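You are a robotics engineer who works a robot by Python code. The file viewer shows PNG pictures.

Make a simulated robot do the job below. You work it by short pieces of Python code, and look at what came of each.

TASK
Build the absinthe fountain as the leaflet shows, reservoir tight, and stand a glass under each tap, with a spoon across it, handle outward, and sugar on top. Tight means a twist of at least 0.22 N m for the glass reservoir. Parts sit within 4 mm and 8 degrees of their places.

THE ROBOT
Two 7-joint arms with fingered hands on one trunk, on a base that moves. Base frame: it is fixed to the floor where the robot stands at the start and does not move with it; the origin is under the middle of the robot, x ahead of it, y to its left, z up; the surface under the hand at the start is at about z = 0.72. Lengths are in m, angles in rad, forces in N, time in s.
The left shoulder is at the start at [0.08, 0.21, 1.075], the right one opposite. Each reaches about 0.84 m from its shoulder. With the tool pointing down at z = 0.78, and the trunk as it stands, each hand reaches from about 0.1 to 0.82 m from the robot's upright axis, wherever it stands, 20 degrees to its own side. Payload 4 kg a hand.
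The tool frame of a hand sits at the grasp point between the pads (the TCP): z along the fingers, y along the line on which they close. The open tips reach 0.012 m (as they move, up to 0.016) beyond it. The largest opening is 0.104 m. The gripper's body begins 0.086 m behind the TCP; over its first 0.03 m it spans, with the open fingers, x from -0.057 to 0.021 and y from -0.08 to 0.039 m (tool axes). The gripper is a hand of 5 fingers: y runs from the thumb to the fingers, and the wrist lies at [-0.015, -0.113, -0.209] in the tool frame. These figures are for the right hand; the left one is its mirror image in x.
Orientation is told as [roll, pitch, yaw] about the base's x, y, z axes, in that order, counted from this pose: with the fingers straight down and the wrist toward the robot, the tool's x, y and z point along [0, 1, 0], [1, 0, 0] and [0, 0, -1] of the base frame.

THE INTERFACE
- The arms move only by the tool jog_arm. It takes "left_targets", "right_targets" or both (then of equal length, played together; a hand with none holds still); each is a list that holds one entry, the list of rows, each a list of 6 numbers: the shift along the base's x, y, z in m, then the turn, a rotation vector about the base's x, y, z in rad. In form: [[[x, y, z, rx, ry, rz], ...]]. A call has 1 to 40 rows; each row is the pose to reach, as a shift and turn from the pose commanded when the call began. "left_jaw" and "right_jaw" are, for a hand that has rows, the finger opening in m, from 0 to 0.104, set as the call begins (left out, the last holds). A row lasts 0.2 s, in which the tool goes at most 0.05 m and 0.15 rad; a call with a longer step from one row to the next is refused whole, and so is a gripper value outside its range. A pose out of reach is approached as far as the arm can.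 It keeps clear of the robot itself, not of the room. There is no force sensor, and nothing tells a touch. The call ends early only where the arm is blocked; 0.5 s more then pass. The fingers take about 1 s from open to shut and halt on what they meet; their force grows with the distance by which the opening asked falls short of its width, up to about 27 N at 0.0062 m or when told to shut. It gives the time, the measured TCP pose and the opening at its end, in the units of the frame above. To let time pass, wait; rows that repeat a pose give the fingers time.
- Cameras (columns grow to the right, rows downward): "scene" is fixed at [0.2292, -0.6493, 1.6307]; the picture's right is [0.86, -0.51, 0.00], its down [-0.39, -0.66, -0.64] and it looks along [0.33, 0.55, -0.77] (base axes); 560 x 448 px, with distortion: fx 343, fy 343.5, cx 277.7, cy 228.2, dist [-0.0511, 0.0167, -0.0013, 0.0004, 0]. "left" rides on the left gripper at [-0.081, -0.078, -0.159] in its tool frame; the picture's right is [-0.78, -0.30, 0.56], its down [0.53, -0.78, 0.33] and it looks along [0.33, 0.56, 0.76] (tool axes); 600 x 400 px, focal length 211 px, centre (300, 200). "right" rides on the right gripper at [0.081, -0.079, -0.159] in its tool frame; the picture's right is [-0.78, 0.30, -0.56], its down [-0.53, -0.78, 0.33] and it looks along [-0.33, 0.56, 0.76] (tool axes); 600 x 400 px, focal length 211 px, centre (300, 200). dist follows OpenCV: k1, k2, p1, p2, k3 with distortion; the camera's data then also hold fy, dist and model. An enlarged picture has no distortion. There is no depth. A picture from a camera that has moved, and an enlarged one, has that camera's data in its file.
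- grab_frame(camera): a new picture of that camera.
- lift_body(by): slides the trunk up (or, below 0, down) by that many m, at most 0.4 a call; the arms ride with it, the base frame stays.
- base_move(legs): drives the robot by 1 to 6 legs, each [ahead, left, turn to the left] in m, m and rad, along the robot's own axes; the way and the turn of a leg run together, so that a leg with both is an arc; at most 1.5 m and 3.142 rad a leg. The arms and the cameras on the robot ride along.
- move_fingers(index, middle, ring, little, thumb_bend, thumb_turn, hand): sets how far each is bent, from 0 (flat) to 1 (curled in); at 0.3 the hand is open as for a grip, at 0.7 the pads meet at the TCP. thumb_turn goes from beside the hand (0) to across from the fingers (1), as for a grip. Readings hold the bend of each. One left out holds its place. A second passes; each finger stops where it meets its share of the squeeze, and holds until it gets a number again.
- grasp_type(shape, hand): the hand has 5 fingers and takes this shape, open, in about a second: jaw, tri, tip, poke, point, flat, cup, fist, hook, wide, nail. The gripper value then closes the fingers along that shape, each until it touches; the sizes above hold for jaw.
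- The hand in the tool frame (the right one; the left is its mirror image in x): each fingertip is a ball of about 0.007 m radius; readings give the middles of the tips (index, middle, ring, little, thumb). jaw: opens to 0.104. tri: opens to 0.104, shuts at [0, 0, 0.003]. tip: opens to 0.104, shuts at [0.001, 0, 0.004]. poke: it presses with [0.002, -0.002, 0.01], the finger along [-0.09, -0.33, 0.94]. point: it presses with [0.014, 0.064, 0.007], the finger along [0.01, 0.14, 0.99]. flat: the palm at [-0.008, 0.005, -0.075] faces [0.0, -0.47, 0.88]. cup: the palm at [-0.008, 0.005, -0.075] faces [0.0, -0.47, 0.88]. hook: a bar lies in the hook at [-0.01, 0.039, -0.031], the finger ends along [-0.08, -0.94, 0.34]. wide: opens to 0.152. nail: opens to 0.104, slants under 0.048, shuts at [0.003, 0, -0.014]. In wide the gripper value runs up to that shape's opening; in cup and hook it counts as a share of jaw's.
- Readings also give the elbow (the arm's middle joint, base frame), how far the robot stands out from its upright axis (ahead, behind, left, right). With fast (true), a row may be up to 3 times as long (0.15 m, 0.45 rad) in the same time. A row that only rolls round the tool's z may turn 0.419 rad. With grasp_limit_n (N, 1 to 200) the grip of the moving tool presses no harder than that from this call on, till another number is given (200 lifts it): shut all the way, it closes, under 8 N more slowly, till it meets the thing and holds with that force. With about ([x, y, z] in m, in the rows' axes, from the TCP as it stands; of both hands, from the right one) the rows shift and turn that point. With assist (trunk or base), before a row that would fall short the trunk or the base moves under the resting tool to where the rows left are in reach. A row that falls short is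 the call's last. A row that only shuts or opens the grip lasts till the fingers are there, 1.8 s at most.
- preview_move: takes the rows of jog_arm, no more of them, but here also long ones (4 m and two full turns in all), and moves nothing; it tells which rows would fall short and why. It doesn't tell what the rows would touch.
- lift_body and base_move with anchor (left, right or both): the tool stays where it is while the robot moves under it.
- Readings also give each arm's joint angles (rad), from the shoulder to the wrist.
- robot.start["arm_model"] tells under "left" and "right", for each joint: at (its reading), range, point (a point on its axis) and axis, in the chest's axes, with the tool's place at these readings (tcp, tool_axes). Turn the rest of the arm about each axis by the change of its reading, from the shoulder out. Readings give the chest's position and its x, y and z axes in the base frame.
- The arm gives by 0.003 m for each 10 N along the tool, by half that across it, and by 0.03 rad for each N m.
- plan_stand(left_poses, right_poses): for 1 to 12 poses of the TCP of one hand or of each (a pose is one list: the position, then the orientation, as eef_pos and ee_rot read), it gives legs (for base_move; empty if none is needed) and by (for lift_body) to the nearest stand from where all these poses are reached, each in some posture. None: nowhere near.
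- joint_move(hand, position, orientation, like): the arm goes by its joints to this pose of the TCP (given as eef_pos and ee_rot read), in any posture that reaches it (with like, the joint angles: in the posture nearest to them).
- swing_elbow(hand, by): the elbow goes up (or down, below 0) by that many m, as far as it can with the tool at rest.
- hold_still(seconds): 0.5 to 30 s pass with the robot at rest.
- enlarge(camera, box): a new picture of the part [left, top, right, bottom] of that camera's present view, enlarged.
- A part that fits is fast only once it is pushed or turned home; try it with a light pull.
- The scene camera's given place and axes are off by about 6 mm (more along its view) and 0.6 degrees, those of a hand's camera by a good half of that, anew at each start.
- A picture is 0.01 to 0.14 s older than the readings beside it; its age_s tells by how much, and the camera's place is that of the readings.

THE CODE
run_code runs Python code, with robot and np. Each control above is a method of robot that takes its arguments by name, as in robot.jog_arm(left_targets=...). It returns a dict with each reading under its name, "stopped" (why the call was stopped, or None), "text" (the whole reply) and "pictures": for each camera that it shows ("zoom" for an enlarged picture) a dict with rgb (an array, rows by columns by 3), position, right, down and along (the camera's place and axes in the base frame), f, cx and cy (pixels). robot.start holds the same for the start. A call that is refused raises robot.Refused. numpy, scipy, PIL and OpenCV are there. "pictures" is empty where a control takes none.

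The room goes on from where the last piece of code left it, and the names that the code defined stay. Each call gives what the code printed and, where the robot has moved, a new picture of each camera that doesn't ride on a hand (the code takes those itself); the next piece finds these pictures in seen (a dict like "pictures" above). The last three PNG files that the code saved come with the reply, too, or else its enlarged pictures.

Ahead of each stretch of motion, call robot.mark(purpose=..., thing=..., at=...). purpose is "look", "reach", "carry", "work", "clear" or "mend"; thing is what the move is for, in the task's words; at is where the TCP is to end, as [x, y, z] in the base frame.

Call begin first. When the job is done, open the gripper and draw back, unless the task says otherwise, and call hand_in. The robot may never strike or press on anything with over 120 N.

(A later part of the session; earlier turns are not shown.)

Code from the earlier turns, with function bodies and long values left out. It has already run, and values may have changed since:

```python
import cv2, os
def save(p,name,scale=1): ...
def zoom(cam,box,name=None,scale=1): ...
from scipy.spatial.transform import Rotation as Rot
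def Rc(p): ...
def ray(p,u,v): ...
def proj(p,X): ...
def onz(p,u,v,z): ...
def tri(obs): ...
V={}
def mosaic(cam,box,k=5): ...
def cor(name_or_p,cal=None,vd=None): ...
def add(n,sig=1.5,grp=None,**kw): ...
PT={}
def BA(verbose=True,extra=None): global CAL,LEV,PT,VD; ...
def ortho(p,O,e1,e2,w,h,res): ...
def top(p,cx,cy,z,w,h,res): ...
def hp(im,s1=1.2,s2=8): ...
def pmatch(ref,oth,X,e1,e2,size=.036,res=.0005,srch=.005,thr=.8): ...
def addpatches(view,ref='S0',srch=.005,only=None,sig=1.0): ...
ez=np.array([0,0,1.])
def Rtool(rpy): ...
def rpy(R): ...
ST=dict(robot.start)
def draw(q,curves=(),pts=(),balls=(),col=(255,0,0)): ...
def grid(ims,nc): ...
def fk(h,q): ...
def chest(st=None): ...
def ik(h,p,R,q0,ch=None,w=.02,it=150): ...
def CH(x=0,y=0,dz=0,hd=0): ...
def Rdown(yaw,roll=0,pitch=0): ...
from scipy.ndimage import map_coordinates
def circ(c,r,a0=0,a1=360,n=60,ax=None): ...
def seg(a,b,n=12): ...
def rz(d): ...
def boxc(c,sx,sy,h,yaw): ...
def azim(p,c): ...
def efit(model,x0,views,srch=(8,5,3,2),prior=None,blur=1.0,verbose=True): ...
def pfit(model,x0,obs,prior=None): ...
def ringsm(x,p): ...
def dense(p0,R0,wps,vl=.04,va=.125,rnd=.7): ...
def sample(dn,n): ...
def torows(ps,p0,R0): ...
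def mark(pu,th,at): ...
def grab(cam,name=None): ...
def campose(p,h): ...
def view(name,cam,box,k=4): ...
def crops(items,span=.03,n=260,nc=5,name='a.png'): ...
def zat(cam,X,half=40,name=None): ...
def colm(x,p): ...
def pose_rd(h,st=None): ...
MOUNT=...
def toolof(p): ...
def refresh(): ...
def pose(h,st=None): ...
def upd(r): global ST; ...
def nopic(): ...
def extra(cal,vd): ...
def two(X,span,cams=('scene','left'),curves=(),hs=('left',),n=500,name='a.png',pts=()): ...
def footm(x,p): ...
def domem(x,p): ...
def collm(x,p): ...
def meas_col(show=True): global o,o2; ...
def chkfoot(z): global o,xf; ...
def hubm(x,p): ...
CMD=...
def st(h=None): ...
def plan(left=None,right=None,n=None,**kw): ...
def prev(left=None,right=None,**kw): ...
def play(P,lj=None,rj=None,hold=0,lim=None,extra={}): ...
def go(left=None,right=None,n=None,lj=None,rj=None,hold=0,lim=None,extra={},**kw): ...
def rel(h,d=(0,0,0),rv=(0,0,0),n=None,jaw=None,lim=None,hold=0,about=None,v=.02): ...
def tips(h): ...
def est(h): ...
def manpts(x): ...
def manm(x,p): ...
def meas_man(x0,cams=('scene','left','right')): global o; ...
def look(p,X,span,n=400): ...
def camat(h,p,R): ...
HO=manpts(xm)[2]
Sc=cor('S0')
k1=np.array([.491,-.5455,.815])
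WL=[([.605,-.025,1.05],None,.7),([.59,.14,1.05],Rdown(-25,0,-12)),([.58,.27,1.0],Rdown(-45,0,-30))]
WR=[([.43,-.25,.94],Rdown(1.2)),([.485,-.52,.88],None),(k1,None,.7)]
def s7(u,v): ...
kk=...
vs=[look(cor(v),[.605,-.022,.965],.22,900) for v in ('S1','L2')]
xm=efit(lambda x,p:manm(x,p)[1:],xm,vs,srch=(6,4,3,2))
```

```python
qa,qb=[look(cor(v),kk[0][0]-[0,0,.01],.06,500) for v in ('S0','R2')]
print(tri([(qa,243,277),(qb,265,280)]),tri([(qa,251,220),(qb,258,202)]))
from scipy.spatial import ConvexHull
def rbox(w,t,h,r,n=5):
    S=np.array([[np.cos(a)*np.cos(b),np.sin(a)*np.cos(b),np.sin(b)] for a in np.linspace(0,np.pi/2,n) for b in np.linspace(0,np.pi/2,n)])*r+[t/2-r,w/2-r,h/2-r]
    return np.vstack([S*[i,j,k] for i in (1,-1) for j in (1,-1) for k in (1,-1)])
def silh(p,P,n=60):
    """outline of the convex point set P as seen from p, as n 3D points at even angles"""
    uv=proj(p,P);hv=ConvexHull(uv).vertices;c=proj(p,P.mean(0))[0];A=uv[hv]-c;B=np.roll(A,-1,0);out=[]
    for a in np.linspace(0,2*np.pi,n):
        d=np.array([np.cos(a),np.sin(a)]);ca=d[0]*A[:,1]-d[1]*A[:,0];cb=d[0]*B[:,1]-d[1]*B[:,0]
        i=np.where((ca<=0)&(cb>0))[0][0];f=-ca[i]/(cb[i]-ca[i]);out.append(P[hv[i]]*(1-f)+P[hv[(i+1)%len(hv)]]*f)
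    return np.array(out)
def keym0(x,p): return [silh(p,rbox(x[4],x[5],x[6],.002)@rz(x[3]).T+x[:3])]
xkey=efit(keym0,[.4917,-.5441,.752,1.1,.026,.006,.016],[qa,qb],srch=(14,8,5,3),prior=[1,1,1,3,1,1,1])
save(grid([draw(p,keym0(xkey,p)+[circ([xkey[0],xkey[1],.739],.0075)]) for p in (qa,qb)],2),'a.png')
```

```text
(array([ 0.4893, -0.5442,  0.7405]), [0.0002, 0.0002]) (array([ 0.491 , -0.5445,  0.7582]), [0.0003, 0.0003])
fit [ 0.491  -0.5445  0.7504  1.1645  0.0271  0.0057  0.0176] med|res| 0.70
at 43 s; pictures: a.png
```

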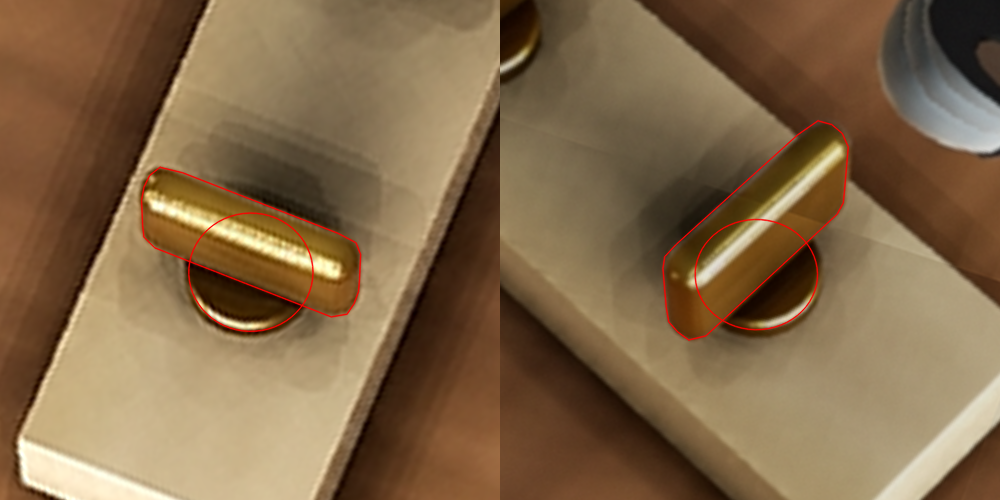

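```python
KEYS=[xkey[:3]+rz(1.1)@[.0502*i,0,0] for i in range(4)]
def keycurves(c,R=np.eye(3),pin=.014):
    return [b@R.T+c for b in boxc(np.array([0,0,.0088]),.0057,.027,.0176,0)]+[circ([0,0,-.013],.0075,n=24)@R.T+c]+([circ([0,0,-.013-pin],.0035,n=16)@R.T+c] if pin else [])
g=KEYS[0]+[.0005,.001,.0035]
go(right=[(g+[0,0,.02],None),(g,None,.4)],rj=.024,hold=1)
o=two(KEYS[0],.06,cams=('right',),hs=('right',),curves=keycurves(KEYS[0],rz(1.1),0))
```

```text
right t 43.8 cmd [ 0.4915 -0.5435  0.7539] [0.  0.  1.2] cam-cmd [-1.2  0.1 -0. ] eef-cmd [-0.8 -1.2  2.1] rot [ 0.2  0.1 -0.1] w 0.0215 q [ 0.26  1.28  1.56  1.2  -0.64 -1.45 -1.56] elb [ 0.36 -0.27  0.99]
at 44 s; pictures: scene, a.png
```

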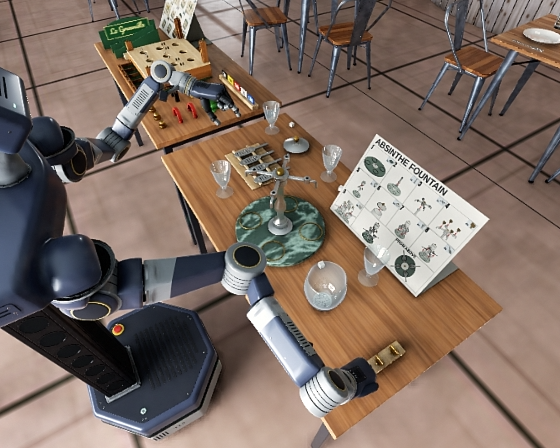

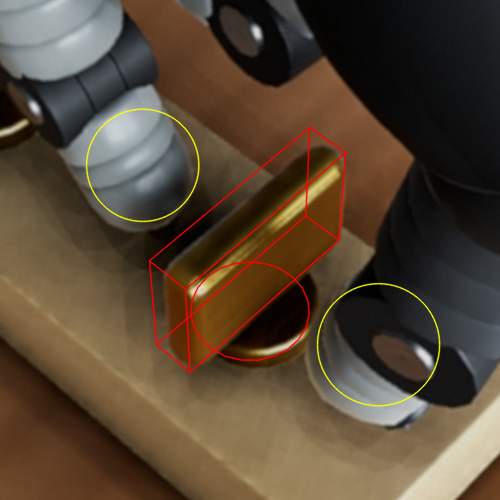

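```python
HO=manpts(xm)[2];print(HO)
rel('right',[.0005,0,0],jaw=0.0,n=1,hold=2,lim=16);print(ST['right_fingertips'][0],ST['right_fingertips'][4])
def carry_key(k,dz=.038):
    p=CMD['right'][0];hov=HO[k]+[.0008,.0005,dz];mark('carry','tap key',HO[k]+[0,0,.0165])
    W=[(p+[0,0,.03],None,.35),(p+[0,.02,.10],None),([(p[0]+hov[0])/2,-.27,1.01],None),(hov+[0,-.06,.03],None),(hov+[0,0,.012],None,.7),(hov,None,.5)]
    return W
W=carry_key(0);prev(right=W)
go(right=W,hold=1)
def keyview(c,R=rz(1.1),span=.07,extra_=(),pin=.014,name='a.png'):
    return two(np.array(c)-[0,0,.012],span,cams=('scene','left','right'),hs=(),curves=(keycurves(c,R,pin) if R is not None else [])+list(extra_),name=name)
o=keyview(est('right')[0]-[0,0,.0035],extra_=[circ(HO[0],.004)])
```

```text
[array([0.6591, 0.0335, 0.9723]), array([0.5491, 0.0322, 0.9721]), array([ 0.5504, -0.0778,  0.9724]), array([ 0.6604, -0.0765,  0.9725])]
right t 45.5 cmd [ 0.492  -0.5435  0.7539] [0.  0.  1.2] cam-cmd [-1.9 -0.2  0.4] eef-cmd [-1.4 -1.3  2.5] rot [ 0.1  0.1 -0.1] w 0.0008 q [ 0.26  1.28  1.56  1.2  -0.64 -1.45 -1.56] elb [ 0.37 -0.26  0.99]
[0.0024, 0.0076, 0.0034] [0.0002, -0.0069, 0.0023]
23 rows: every row is in reach
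right t 51.1 cmd [0.6599 0.034  1.0103] [0.  0.  1.2] cam-cmd [-0.9  0.4  0.1] eef-cmd [-1.9 -0.1  1. ] rot [ 0.1  0.2 -0.1] w 0.0008 q [-0.8   1.64  0.99  0.82 -1.22 -1.38  0.04] elb [0.28 0.02 1.08]
at 51 s; pictures: scene, a.png
```

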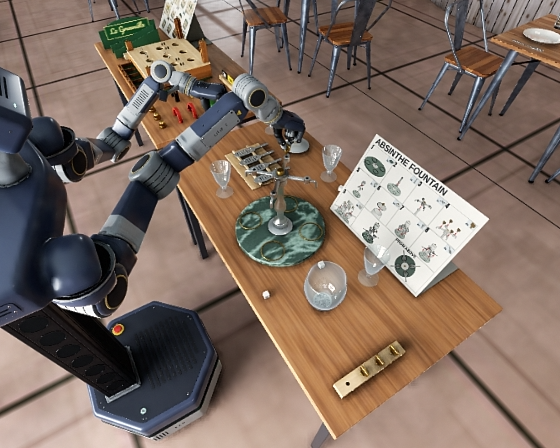

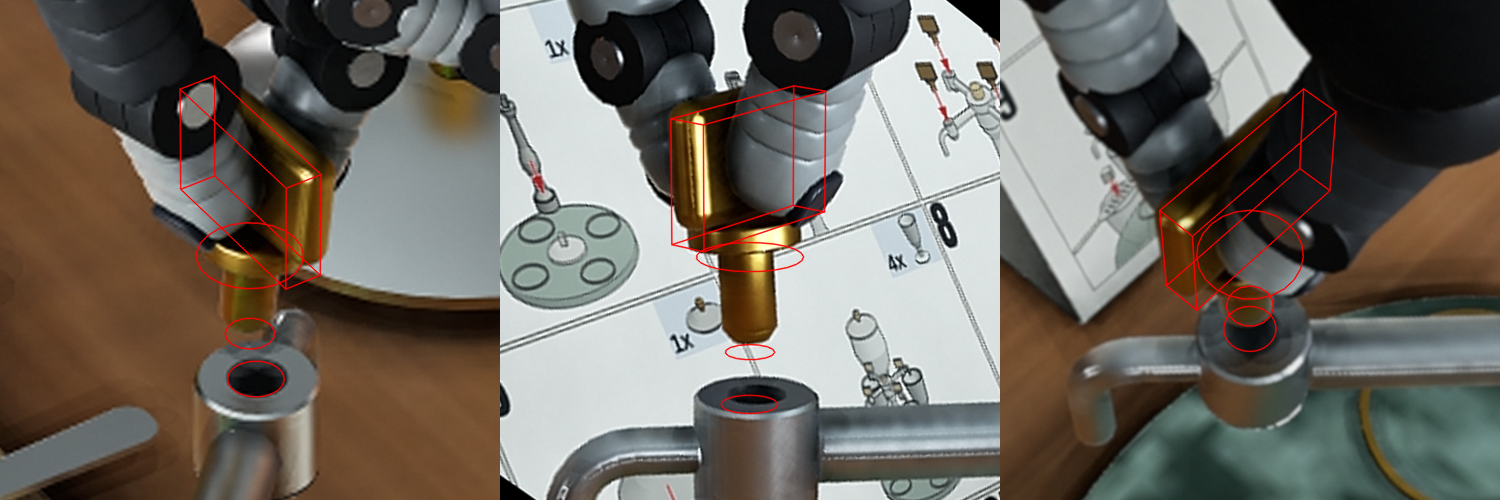

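```python
def shiftq(q,X,u,v):
    q=dict(q);d=np.array([u,v])-proj(q,X)[0];q['cx']+=d[0];q['cy']+=d[1];return q
def sockm(X): return [circ(X,.0086,n=30),circ(X,.0041,n=20)]
def sides(p,a,b,r,n=8):
    ax=np.array(b)-a;s=np.cross(ax,np.array(a)-p['position']);s/=np.linalg.norm(s);return [seg(a+s*r,b+s*r,n),seg(a-s*r,b-s*r,n)]
def regsock(q,X):
    """shift the picture's centre so that the socket's outline fits"""
    def m(x,p):
        Y=X+x[0]*q['right']+x[1]*q['down'];a=azim(q,X)
        return [circ(Y,.0086,a-100,a+100,30)]+sides(q,Y-[0,0,.001],Y-[0,0,.006],.0087)
    x=efit(m,[0,0],[q],srch=(16,10,5,3),verbose=False);Y=X+x[0]*q['right']+x[1]*q['down'];return shiftq(q,X,*proj(q,Y)[0])
Q=[regsock(b,HO[0]) for a,b in o]
A=tri([(Q[1],187,113),(Q[2],172,207)]);B=tri([(Q[0],317,168),(Q[2],288,97)]);print(A,B,np.degrees(np.arctan2(*(A[0]-B[0])[1::-1]))-90)
def pinm(x,p):
    t=np.array(x[:3]);ax=np.array([x[3],x[4],1]);ax/=np.linalg.norm(ax);a=azim(p,t)
    return sides(p,t+ax*.002,t+ax*(.009 if p['cam']=='scene' else .0105),.004,12)+[circ(t,.003,a-50,a+50,8,ax=ax)]+([circ(t+ax*.014,.008,a-80,a+80,20,ax=ax)])
t0_,_=tri([(Q[0],248,322),(Q[1],249,336)]);print(t0_,_)
xp=efit(pinm,np.r_[t0_,0,0],Q[:2],srch=(8,5,3,2))
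print('tip - socket',(xp[:3]-HO[0])*1e3)
c=xp[:3]+[0,0,.027]
save(grid([draw(q,pinm(xp,q)+sockm(HO[0])+keycurves(c,rz(9),0)[:2]) for q in Q],3),'a.png')
```

```text
(array([0.661 , 0.0461, 1.0152]), [0.0002, 0.0002]) (array([0.6625, 0.0234, 1.0158]), [0.0001, 0.0001]) 3.8288471749753654
[0.6587 0.0356 0.9816] [0.0002, 0.0002]
fit [0.6584 0.0355 0.9813 0.0759 0.0068] med|res| 0.44
tip - socket [-0.6379  1.9351  8.9914]
at 51 s; pictures: a.png
```

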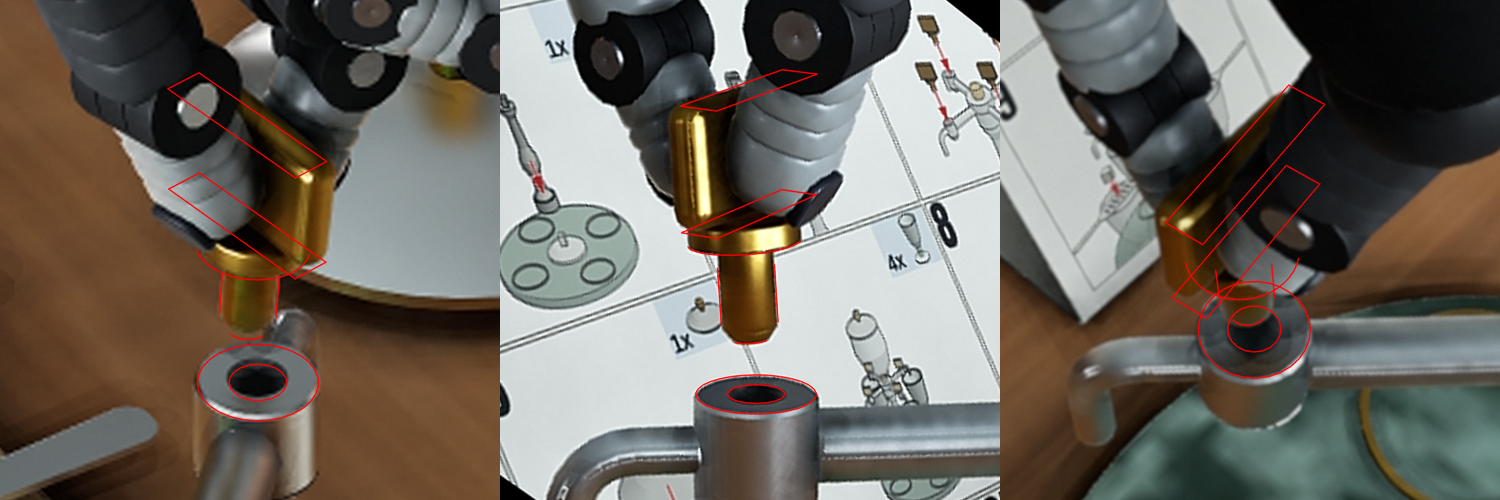

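```python
rel('right',HO[0]+[0,0,.003]-xp[:3],[-.005,-.085,-.05],n=3,about=xp[:3],hold=1)
def meas_key(k,t0,ax0=(0,0),srch=(16,10,5,3,2),cams=(0,1)):
    global o,Q
    o=keyview(np.array(t0)+[0,0,.027],None)
    Q=[regsock(b,HO[k]) for a,b in o]
    x=efit(pinm,np.r_[t0,ax0],[Q[i] for i in cams],srch=srch,prior=[1,1,1,.1,.1])
    print('tip - socket',((x[:3]-HO[k])*1e3).round(2),'lean deg',np.degrees(x[3:]).round(1))
    ax=np.array([x[3],x[4],1]);ax/=np.linalg.norm(ax);R=Rot.align_vectors([ax],[ez])[0].as_matrix()@rz(1)
    save(grid([draw(q,pinm(x,q)+sockm(HO[k])+keycurves(x[:3]+ax*.027,R,0)[:2]) for q in Q],3),'a.png');return x
xp=meas_key(0,HO[0]+[0,0,.003],srch=(8,5,3,2))
```

```text
right t 52.0 cmd [0.658  0.0322 1.0043] [-0.3 -4.9 -1.7] cam-cmd [-1.2 -2.   0.4] eef-cmd [-1.4 -2.3  0. ] rot [0.1 0.1 0. ] w 0.0008 q [-0.88  1.56  0.96  0.96 -1.21 -1.32  0.04] elb [0.26 0.03 1.06]
fit [ 0.6596  0.0336  0.9752 -0.0376 -0.0618] med|res| 0.36
tip - socket [0.51 0.03 2.92] lean deg [-2.2 -3.5]
at 52 s; pictures: scene, a.png
```

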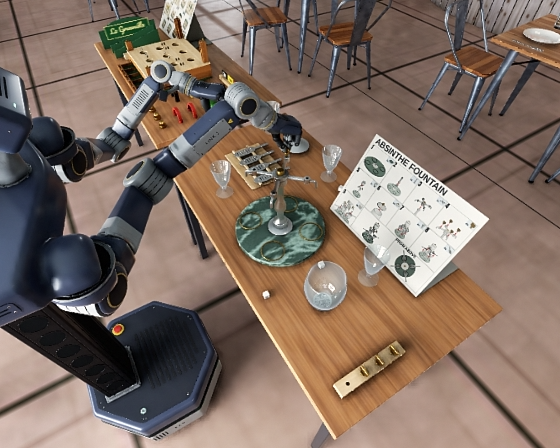

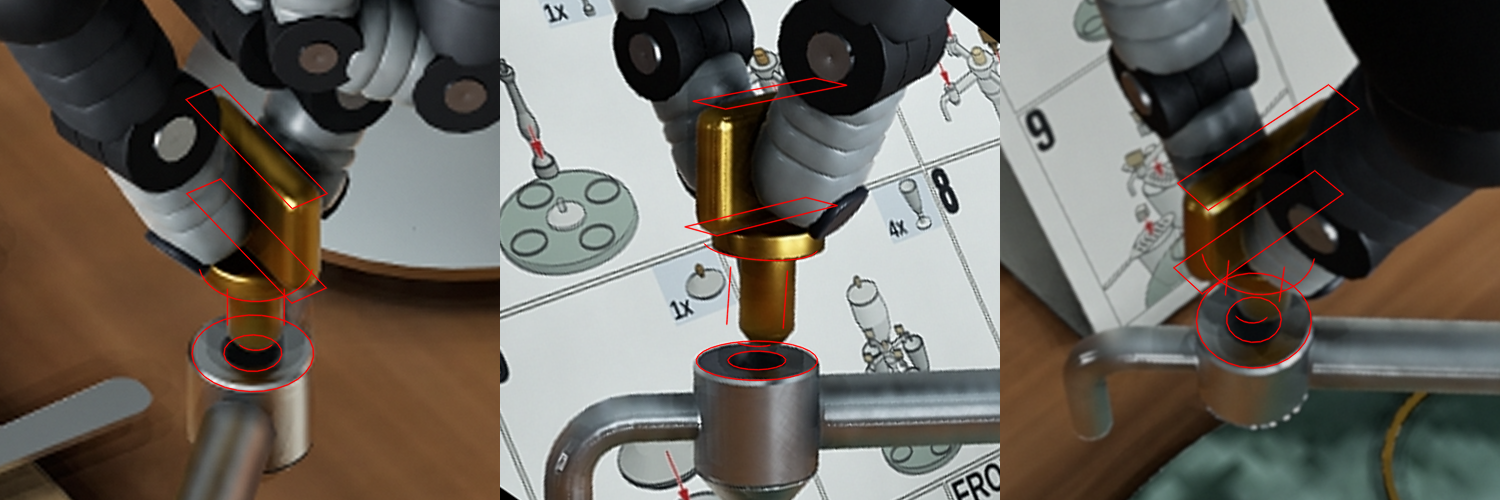

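```python
def meas_key(k,t0,ax0=(0,0),cams=(0,1),show=True):
    global o,Q
    o=keyview(np.array(t0)+[0,0,.027],None)
    Q=[regsock(b,HO[k]) for a,b in o]
    # coarse: gold run across the pin
    A=[];b=[]
    for i in cams:
        q=Q[i];u,v=proj(q,np.array(t0)+[0,0,.0065 if i else .005])[0];im=q['rgb'][int(v)-4:int(v)+5].astype(float).mean(0)
        gold=(im[:,0]-im[:,2])/(im.sum(1)+20);w=int(.008*q['f']/np.linalg.norm(t0-q['position']))
        sc=np.convolve(gold,np.r_[-np.ones(10),np.ones(w)*20/w,-np.ones(10)],'same');j=np.arange(len(sc));sc[np.abs(j-u)>45]=-9
        A.append(q['right'][:2]);b.append((sc.argmax()-u)*.008/w)
    t1=np.array(t0)+np.r_[np.linalg.lstsq(np.array(A),np.array(b),rcond=None)[0],0]
    x=efit(pinm,np.r_[t1,ax0],[Q[i] for i in cams],srch=(10,6,4,3,2),prior=[1,1,1,.05,.05])
    print('coarse',((t1-HO[k])*1e3).round(1),'tip - socket',((x[:3]-HO[k])*1e3).round(2),'lean deg',np.degrees(x[3:]).round(1))
    ax=np.array([x[3],x[4],1]);ax/=np.linalg.norm(ax);R=Rot.align_vectors([ax],[ez])[0].as_matrix()@rz(1)
    save(grid([draw(q,pinm(x,q)+sockm(HO[k])+keycurves(x[:3]+ax*.027,R,0)[:2]) for q in Q],3),'a.png');return x
rel('right',[.0004,.0013,-.001],n=1,hold=1)
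xp=meas_key(0,HO[0]+[0,0,.002])
```

```text
right t 52.7 cmd [0.6584 0.0335 1.0033] [-0.3 -4.9 -1.7] cam-cmd [-1.3 -1.7 -1. ] eef-cmd [ 0.1 -1.9  0.6] rot [0.1 0.1 0.1] w 0.0008 q [-0.87  1.56  0.96  0.95 -1.21 -1.32  0.05] elb [0.26 0.03 1.06]
fit [ 0.6599  0.0333  0.9735 -0.0157  0.0102] med|res| 0.48
coarse [ 0.5 -0.1  2. ] tip - socket [ 0.84 -0.21  1.22] lean deg [-0.9  0.6]
at 53 s; pictures: scene, a.png
```

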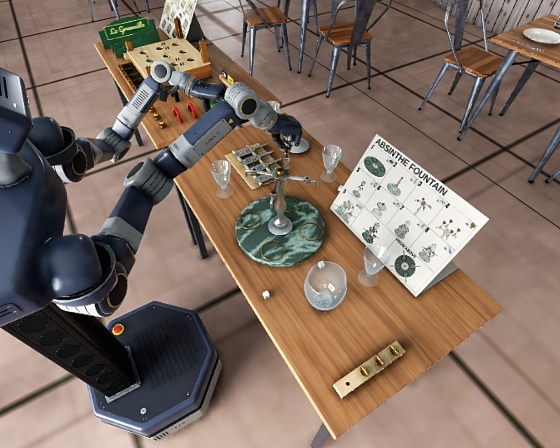

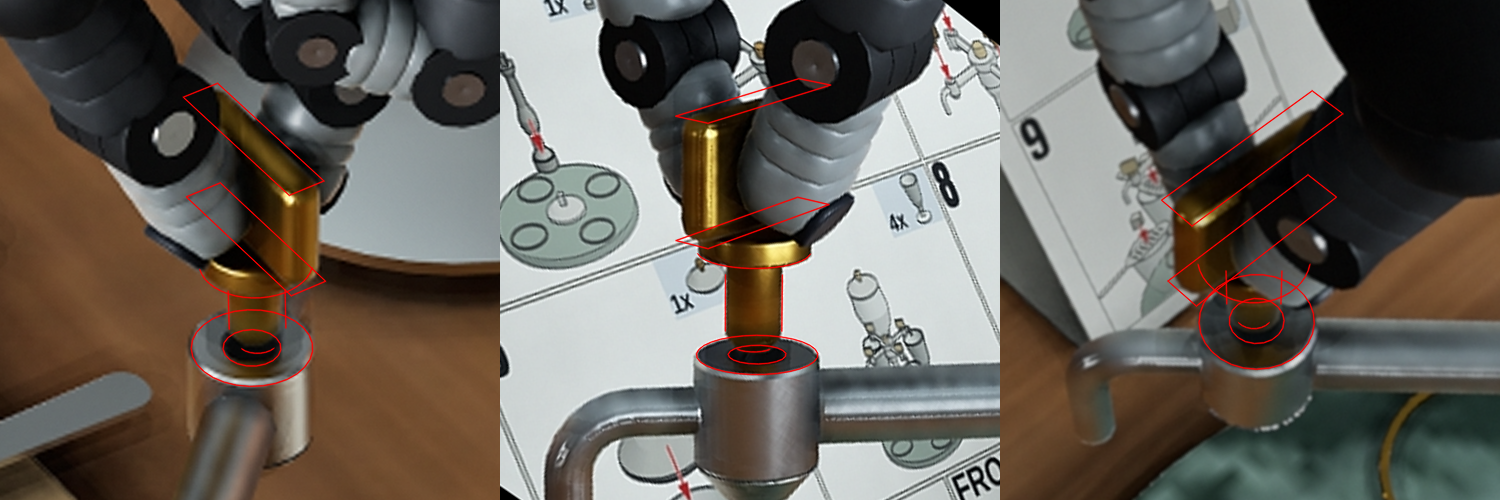

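```python
rel('right',[-.0005,.0002,-.007],n=3,hold=1)
o=keyview(HO[0]+[0,0,.021],None,extra_=sockm(HO[0]))
```

```text
right t 53.6 cmd [0.6579 0.0337 0.9963] [-0.3 -4.9 -1.7] cam-cmd [-1.3 -1.1  0.4] eef-cmd [-0.5 -0.7  0.9] rot [0.  0.1 0. ] w 0.0008 q [-0.88  1.55  0.96  0.96 -1.21 -1.31  0.05] elb [0.26 0.03 1.06]
at 54 s; pictures: scene, a.png
```

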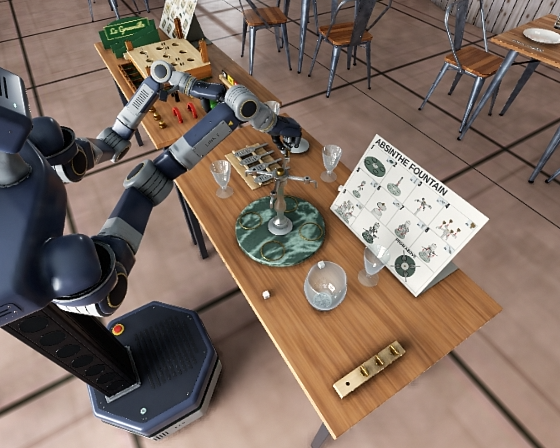

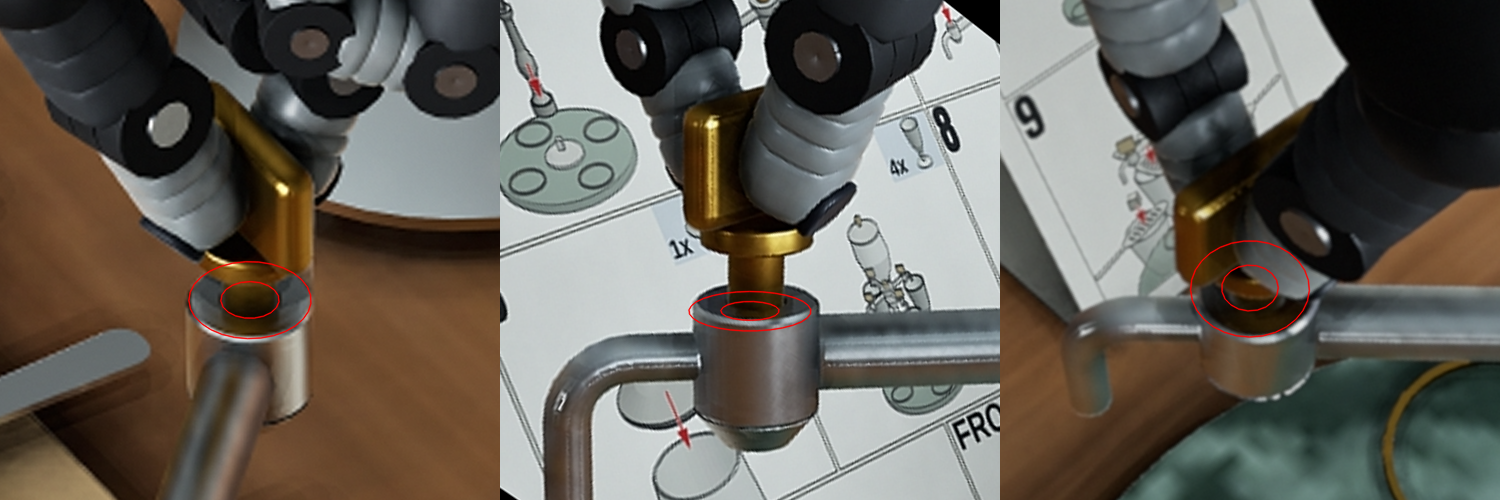

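```python
rel('right',[0,0,-.0115],n=3,hold=1)
o=keyview(HO[0]+[0,0,.013],rz(1),pin=0)
```

```text
right t 54.5 cmd [0.6579 0.0337 0.9848] [-0.3 -4.9 -1.7] cam-cmd [-1.3 -0.8  1.7] eef-cmd [-0.8 -0.7  1.5] rot [0.  0.  0.2] w 0.0009 q [-0.89  1.52  0.97  0.98 -1.19 -1.29  0.05] elb [0.26 0.03 1.05]
at 55 s; pictures: scene, a.png
```

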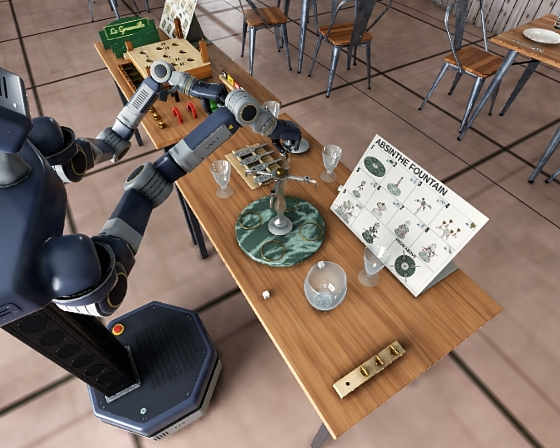

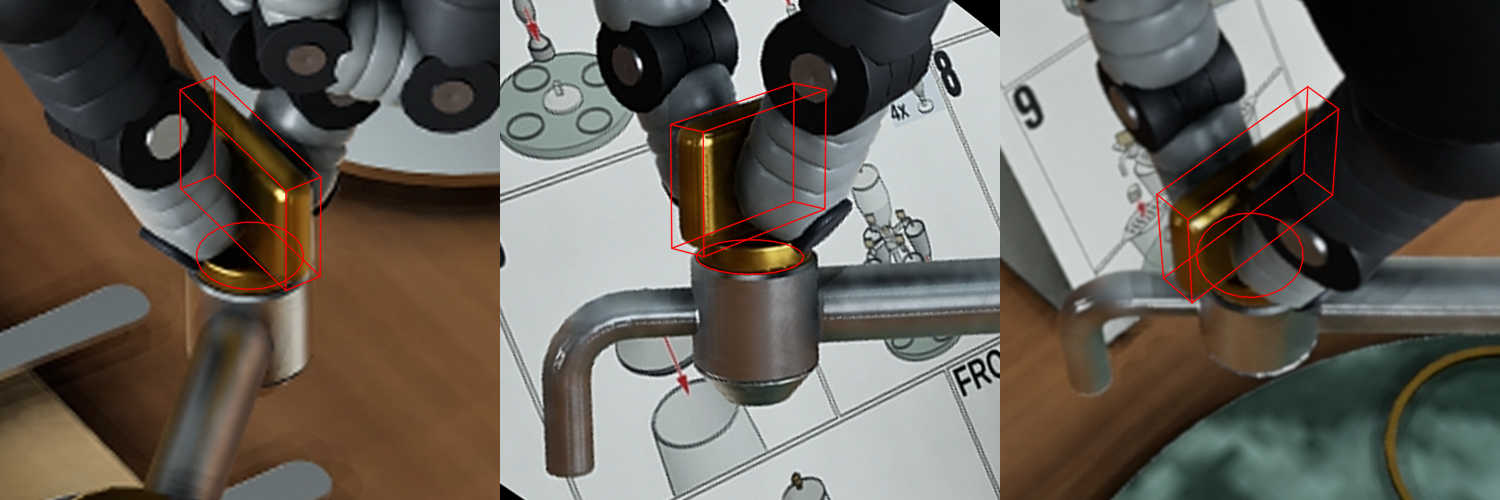

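```python
RK=CMD['right'][1].copy()
def next_key(i):
    p=CMD['right'][0].copy();mark('clear','tap key',p+[0,0,.05])
    rel('right',[0,0,.0015],n=1,jaw=.024,hold=1)
    g=KEYS[i]+[.0005,.0008,.003];mark('reach','tap key',g)
    go(right=[(p+[0,0,.05],None,.7),([(p[0]+g[0])/2,-.27,1.01],RK),(g+[0,.015,.11],None),(g+[0,0,.035],None),(g,None,.45)],hold=1)
    return two(KEYS[i],.06,cams=('right',),hs=('right',),curves=keycurves(KEYS[i],rz(1.1),0),n=400,name='b.png')
o=next_key(1)
o=two(HO[0]+[0,0,.008],.06,hs=(),curves=keycurves(HO[0]+[0,0,.013],rz(1),0),n=400)
```

```text
right t 55.4 cmd [0.6579 0.0337 0.9863] [-0.3 -4.9 -1.7] cam-cmd [-1.  -2.1 -0.3] eef-cmd [-0.6 -1.6 -0.5] rot [0.2 0.  0. ] w 0.0152 q [-0.89  1.52  0.97  0.98 -1.2  -1.3   0.04] elb [0.26 0.03 1.05]
right t 61.2 cmd [ 0.5417 -0.5427  0.7534] [-0.3 -4.9 -1.7] cam-cmd [-0.2 -0.8 -1.2] eef-cmd [-2.1 -2.  -0.1] rot [0.1 0.1 0.1] w 0.0251 q [ 0.25  1.26  1.54  1.1  -0.55 -1.32 -1.47] elb [ 0.36 -0.26  0.98]
at 61 s; pictures: scene, b.png, a.png
```

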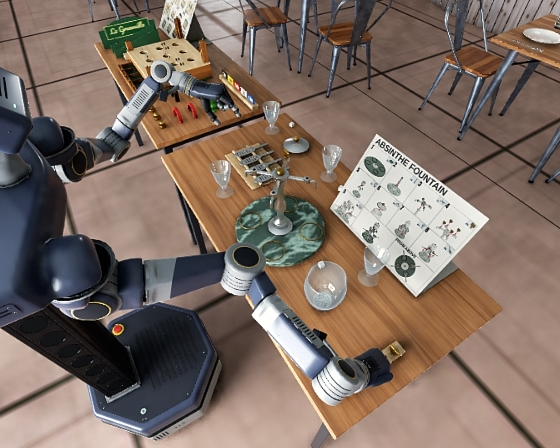

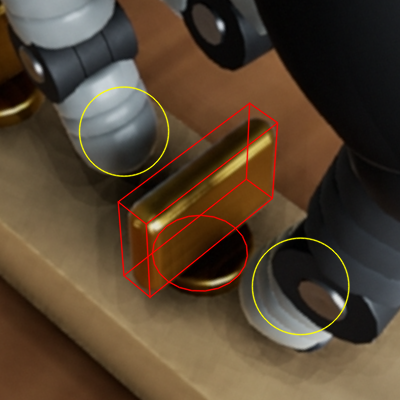

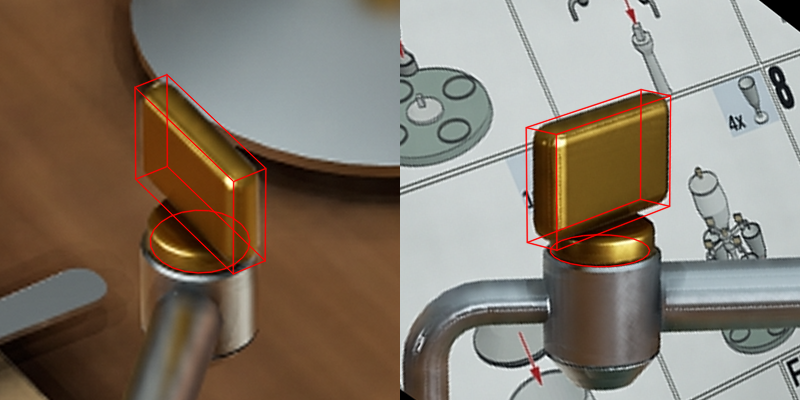

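```python
def carry_key(k):
    rel('right',[.0005,0,0],jaw=0.0,n=1,hold=2,lim=16)
    p=CMD['right'][0].copy();hov=HO[k]+[-.0012,.0002,.034];mark('carry','tap key',HO[k]+[0,0,.014])
    W=[(p+[0,0,.03],None,.35),(p+[0,.02,.10],None),([(p[0]+hov[0])/2,-.29,1.0],None),(hov+[0,-.05,.035],None),(hov+[0,0,.014],None,.7),(hov,None,.4)]
    go(right=W,hold=2)
    return meas_key(k,HO[k]+[0,0,.0045])
xp=carry_key(3)
```

```text
right t 63.2 cmd [ 0.5422 -0.5427  0.7534] [-0.3 -4.9 -1.7] cam-cmd [-0.4 -1.2 -0.7] eef-cmd [-2.2 -2.4  0.4] rot [0.1 0.1 0.1] w 0.0022 q [ 0.25  1.26  1.54  1.09 -0.55 -1.32 -1.46] elb [ 0.36 -0.26  0.98]
right t 68.3 cmd [ 0.6592 -0.0763  1.0065] [-0.3 -4.9 -1.7] cam-cmd [-1.3 -1.6 -0.8] eef-cmd [-1.  -0.3  0.5] rot [0.  0.1 0.1] w 0.0021 q [-0.78  1.55  1.03  1.18 -1.12 -1.35 -0.27] elb [0.28 0.01 1.06]
fit [ 0.6577 -0.0747  0.977  -0.01    0.0524] med|res| 0.29
coarse [-3.4  2.8  4.5] tip - socket [-2.63  1.74  4.5 ] lean deg [-0.6  3. ]
at 68 s; pictures: scene, a.png
```

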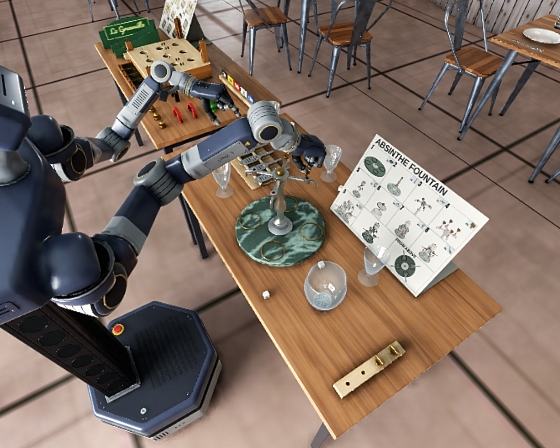

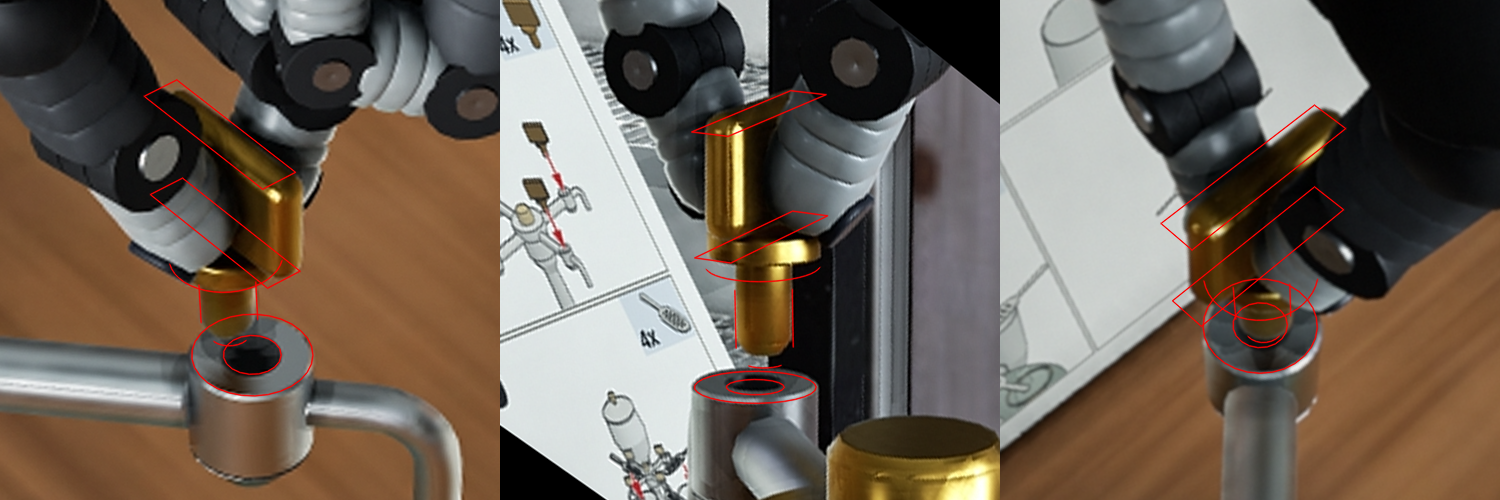

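```python
def escore(model,x,views,cap=40):
    s=[]
    for p in views:
        g=p.setdefault('_g',cv2.GaussianBlur(p['rgb'].astype(np.float32),(0,0),1.0))
        cs=[proj(p,c) for c in model(x,p)];uv=np.vstack(cs);tg=np.vstack([np.gradient(c,axis=0) for c in cs]);tg/=np.linalg.norm(tg,axis=1)[:,None]+1e-9;nr=np.c_[-tg[:,1],tg[:,0]]
        f=lambda P:np.stack([map_coordinates(g[...,k],[P[:,1],P[:,0]],order=1,mode='nearest') for k in range(3)],-1)
        s.append(np.minimum(np.linalg.norm(f(uv+nr*1.5)-f(uv-nr*1.5),axis=1),cap).mean())
    return np.mean(s)
def pinm(x,p):
    t=np.array(x[:3]);ax=np.array([x[3],x[4],1]);ax/=np.linalg.norm(ax);a=azim(p,t)
    c=sides(p,t+ax*.002,t+ax*(.008 if p['cam']=='scene' else .0115),.0039,14)+[circ(t,.003,a-50,a+50,8,ax=ax),circ(t+ax*.014,.0079,a-70,a+70,20,ax=ax)]
    return c+(sides(p,t+ax*.0145,t+ax*.0165,.0079,4) if p['cam']=='left' else [])
def fit_key(k,t1,cams=(0,1)):
    vs=[Q[i] for i in cams];best=[]
    for dz in (-.003,-.0015,0,.0015,.003):
        x=efit(pinm,np.r_[t1+[0,0,dz],0,0],vs,srch=(8,5,3,2),prior=[1,1,1,.03,.03],verbose=False);best.append((escore(pinm,x,vs),x))
    x=max(best,key=lambda b:b[0])[1]
    print('tip - socket',((x[:3]-HO[k])*1e3).round(2),'lean deg',np.degrees(x[3:]).round(1))
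    ax=np.array([x[3],x[4],1]);ax/=np.linalg.norm(ax);R=Rot.align_vectors([ax],[ez])[0].as_matrix()@rz(1)
    save(grid([draw(q,pinm(x,q)+sockm(HO[k])+keycurves(x[:3]+ax*.027,R,0)[:2]) for q in Q],3),'a.png');return x
def meas_key(k,t0,cams=(0,1)):
    global o,Q
    o=keyview(np.array(t0)+[0,0,.027],None);Q=[regsock(b,HO[k]) for a,b in o];A=[];b=[]
    for i in cams:
        q=Q[i];u,v=proj(q,np.array(t0)+[0,0,.0065 if i else .005])[0];im=q['rgb'][int(v)-4:int(v)+5].astype(float).mean(0)
        gold=(im[:,0]-im[:,2])/(im.sum(1)+20);w=int(.008*q['f']/np.linalg.norm(t0-q['position']))
        sc=np.convolve(gold,np.r_[-np.ones(10),np.ones(w)*20/w,-np.ones(10)],'same');j=np.arange(len(sc));sc[np.abs(j-u)>45]=-9
        A.append(q['right'][:2]);b.append((sc.argmax()-u)*.008/w)
    return fit_key(k,np.array(t0)+np.r_[np.linalg.lstsq(np.array(A),np.array(b),rcond=None)[0],0],cams)
xp=fit_key(3,xp[:3]+[0,0,.001])
```

```text
tip - socket [-2.77  2.05  5.91] lean deg [ 0.7 -1.2]
at 68 s; pictures: a.png
```

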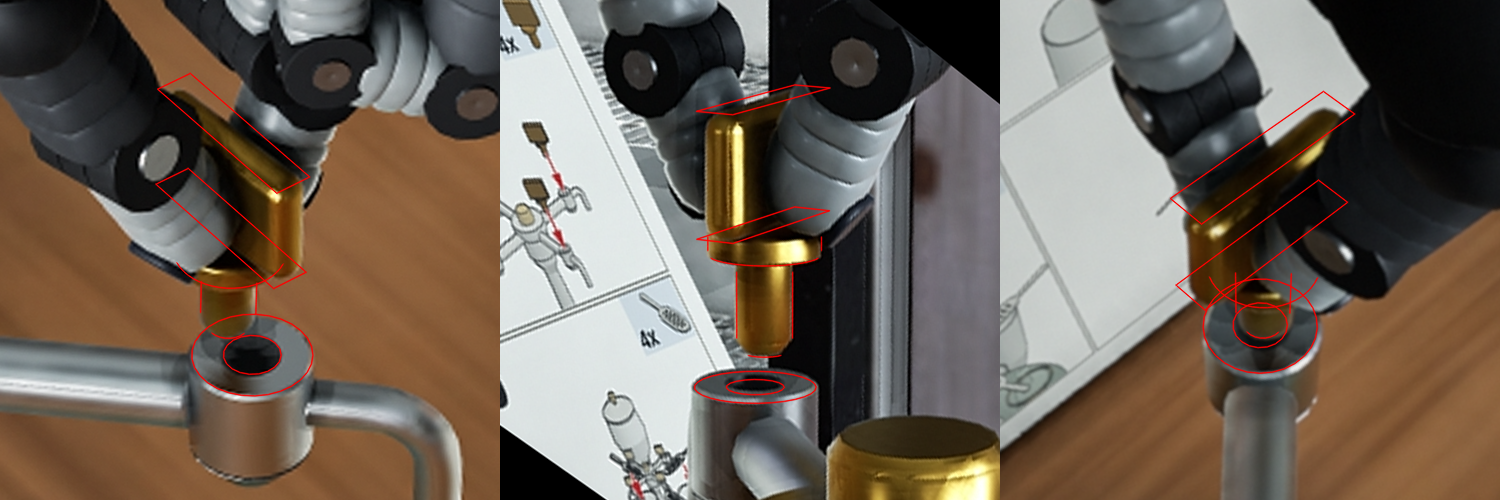

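```python
rel('right',HO[3]+[0,0,.0015]-xp[:3],n=2,hold=1)
xp=meas_key(3,HO[3]+[0,0,.0015])
```

```text
right t 69.0 cmd [ 0.6619 -0.0783  1.0021] [-0.3 -4.9 -1.7] cam-cmd [-0.8 -0.7 -1.2] eef-cmd [-1.  -0.6 -0.7] rot [0.1 0.2 0.2] w 0.0021 q [-0.77  1.54  1.04  1.17 -1.11 -1.34 -0.28] elb [0.28 0.01 1.06]
tip - socket [ 0.1  -0.17  0.47] lean deg [-0.  -1.1]
at 69 s; pictures: scene, a.png
```

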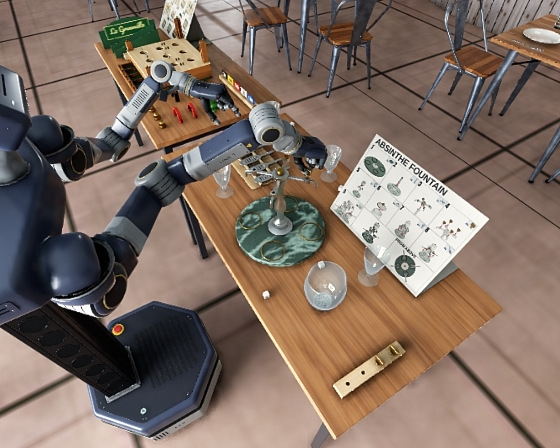

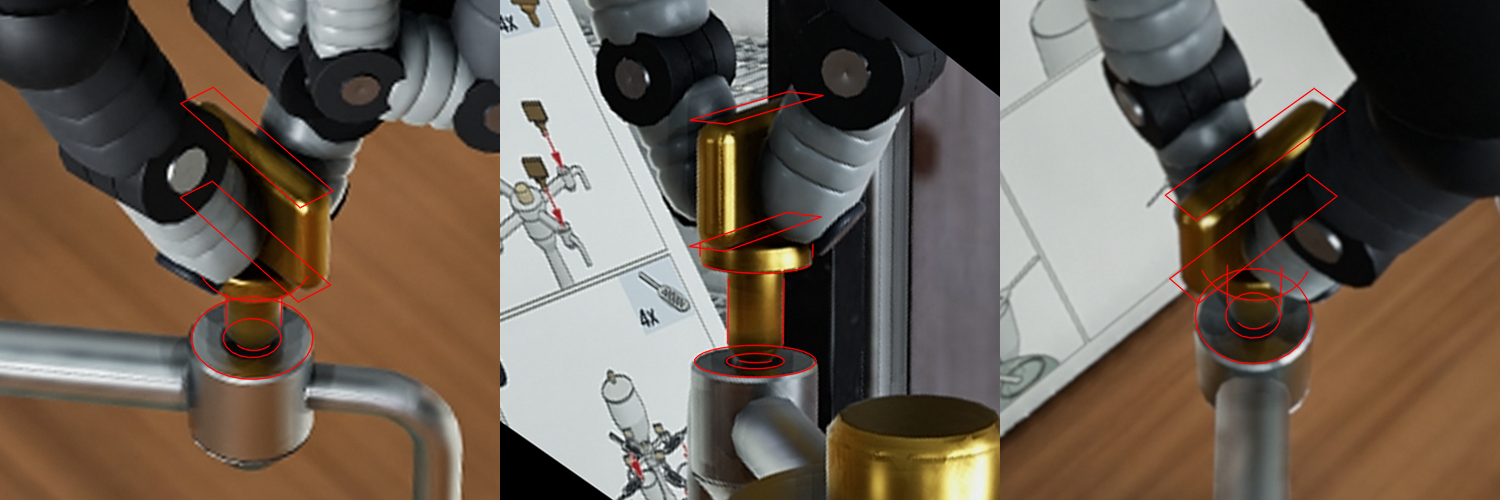

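```python
def push_key(k,x):
    d=HO[k]-x[:3];rel('right',[d[0]*.7,d[1]*.7,d[2]-.014-.0025],n=6,hold=1)
    return keyview(HO[k]+[0,0,.013],rz(1),pin=0)
o=push_key(3,xp)
```

```text
right t 70.6 cmd [ 0.6619 -0.0782  0.9851] [-0.3 -4.9 -1.7] cam-cmd [-1.1 -0.7  0.4] eef-cmd [-1.5 -2.   1.6] rot [0.1 0.  0.1] w 0.0021 q [-0.78  1.51  1.05  1.2  -1.09 -1.32 -0.28] elb [0.28 0.01 1.05]
at 71 s; pictures: scene, a.png
```

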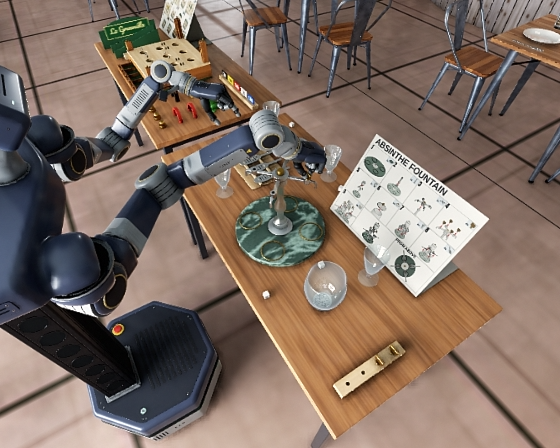

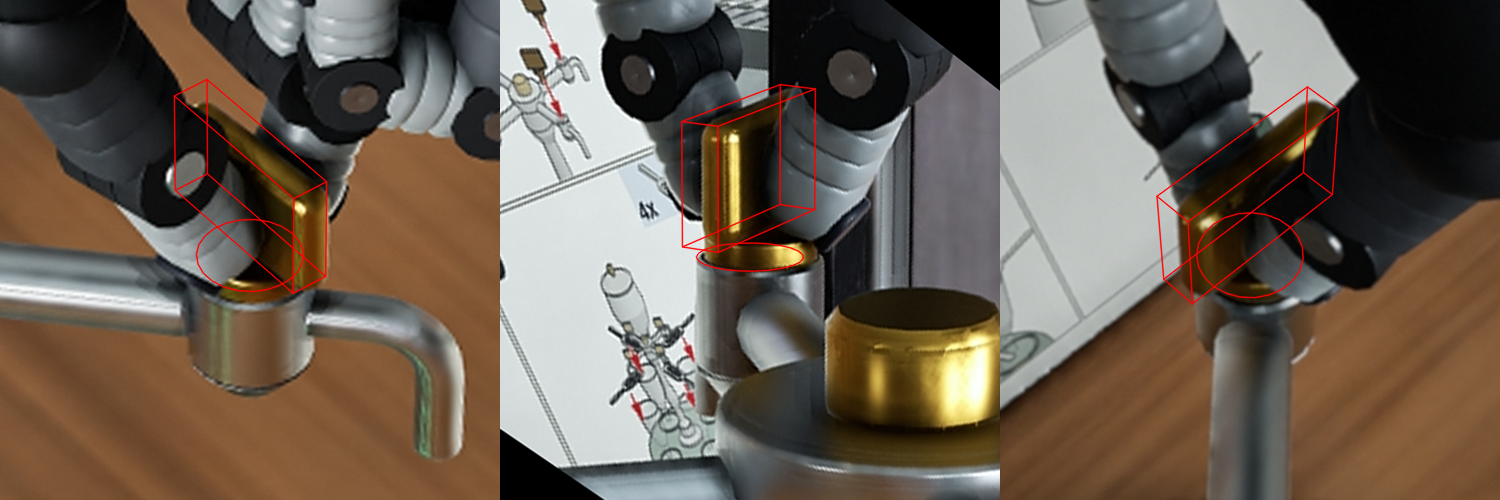

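```python
o=next_key(2)
o=two(HO[3]+[0,0,.008],.06,hs=(),curves=keycurves(HO[3]+[0,0,.013],rz(1),0),n=400)
```

```text
right t 71.4 cmd [ 0.6619 -0.0782  0.9866] [-0.3 -4.9 -1.7] cam-cmd [-0.7 -2.7 -0.6] eef-cmd [-1.9 -2.6  0.9] rot [0.  0.1 0. ] w 0.0103 q [-0.78  1.51  1.05  1.2  -1.09 -1.32 -0.28] elb [0.28 0.01 1.05]
right t 76.6 cmd [ 0.5918 -0.5418  0.7534] [-0.3 -4.9 -1.7] cam-cmd [ 0.2 -1.3  0.5] eef-cmd [-0.6 -1.4  0.4] rot [0.2 0.1 0.1] w 0.0257 q [ 0.29  1.28  1.49  0.89 -0.57 -1.2  -1.33] elb [ 0.36 -0.27  0.99]
at 77 s; pictures: scene, b.png, a.png
```

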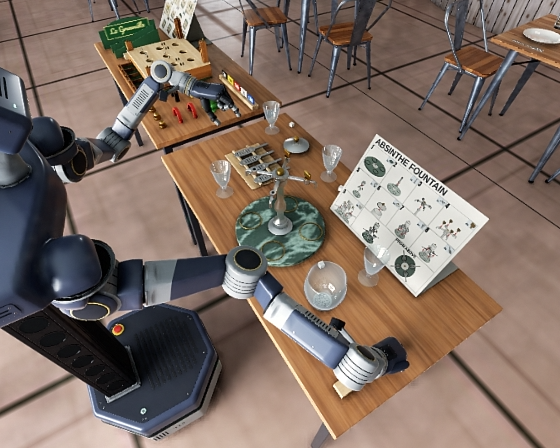

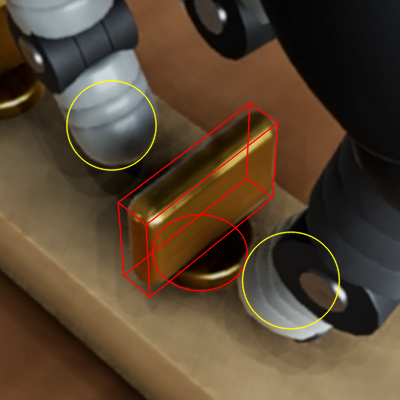

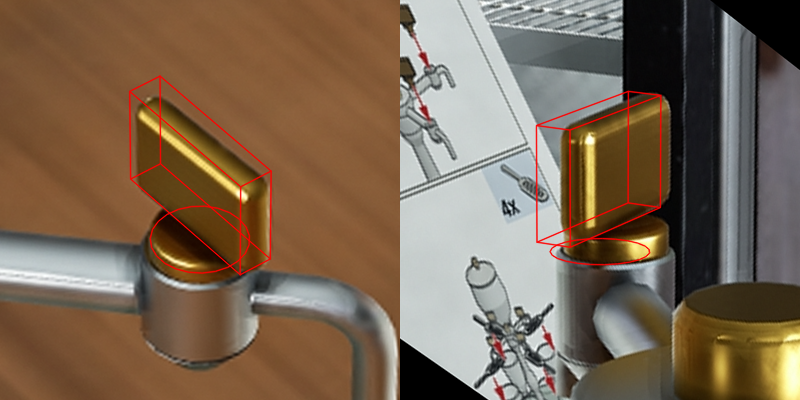

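```python
def resock(k):
    o=two(HO[k],.05,hs=(),n=400,name='n.png')
    def m(x,p):
        a=azim(p,x);return [circ(x,.0086,n=40),circ(x,.0041,n=20)]+sides(p,x-[0,0,.001],x-[0,0,.006],.0087)
    vs=[b for a,b in o];best=[]
    for d in ([0,0,0],[-.0015,-.0015,0],[.0015,.0015,0],[.0015,-.0015,0],[-.0015,.0015,0]):
        x=efit(m,HO[k]+d,vs,srch=(12,8,5,3),verbose=False);best.append((escore(m,x,vs),x))
    x=max(best,key=lambda b:b[0])[1];print('socket',k,'moved',((x-HO[k])*1e3).round(1));HO[k]=x
resock(1);resock(2)
def carry_key(k,off=(.0003,-.0008,.0335)):
    rel('right',[.0003,0,0],jaw=0.0,n=1,hold=2,lim=16)
    p=CMD['right'][0].copy();hov=HO[k]+off;mark('carry','tap key',HO[k]+[0,0,.014])
    W=[(p+[0,0,.03],None,.35),(p+[0,.02,.10],None),([(p[0]+hov[0])/2-.02,-.29,1.0],None),(hov+[-.01,-.05,.035],None),(hov+[0,0,.014],None,.7),(hov,None,.4)]
    go(right=W,hold=2)
    return meas_key(k,HO[k]+[0,0,.0045])
xp=carry_key(1)
```

```text
socket 1 moved [0.4 0.9 0.3]
socket 2 moved [-1.6  0.7  0.1]
right t 78.9 cmd [ 0.5921 -0.5418  0.7534] [-0.3 -4.9 -1.7] cam-cmd [-0.2 -1.   0.6] eef-cmd [-0.9 -1.   0.4] rot [0.2 0.1 0.1] w 0.0019 q [ 0.28  1.28  1.49  0.89 -0.58 -1.2  -1.33] elb [ 0.36 -0.27  0.98]
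right t 84.8 cmd [0.5498 0.0324 1.0059] [-0.3 -4.9 -1.7] cam-cmd [-0.3  0.2 -1. ] eef-cmd [-0.2 -1.1  0.4] rot [0.1 0.1 0.1] w 0.0016 q [-1.17  1.45  0.9   1.43 -1.24 -1.48 -0.08] elb [0.18 0.07 1.03]
tip - socket [-1.98 -0.77  5.35] lean deg [0.8 1.9]
at 85 s; pictures: scene, n.png, a.png
```

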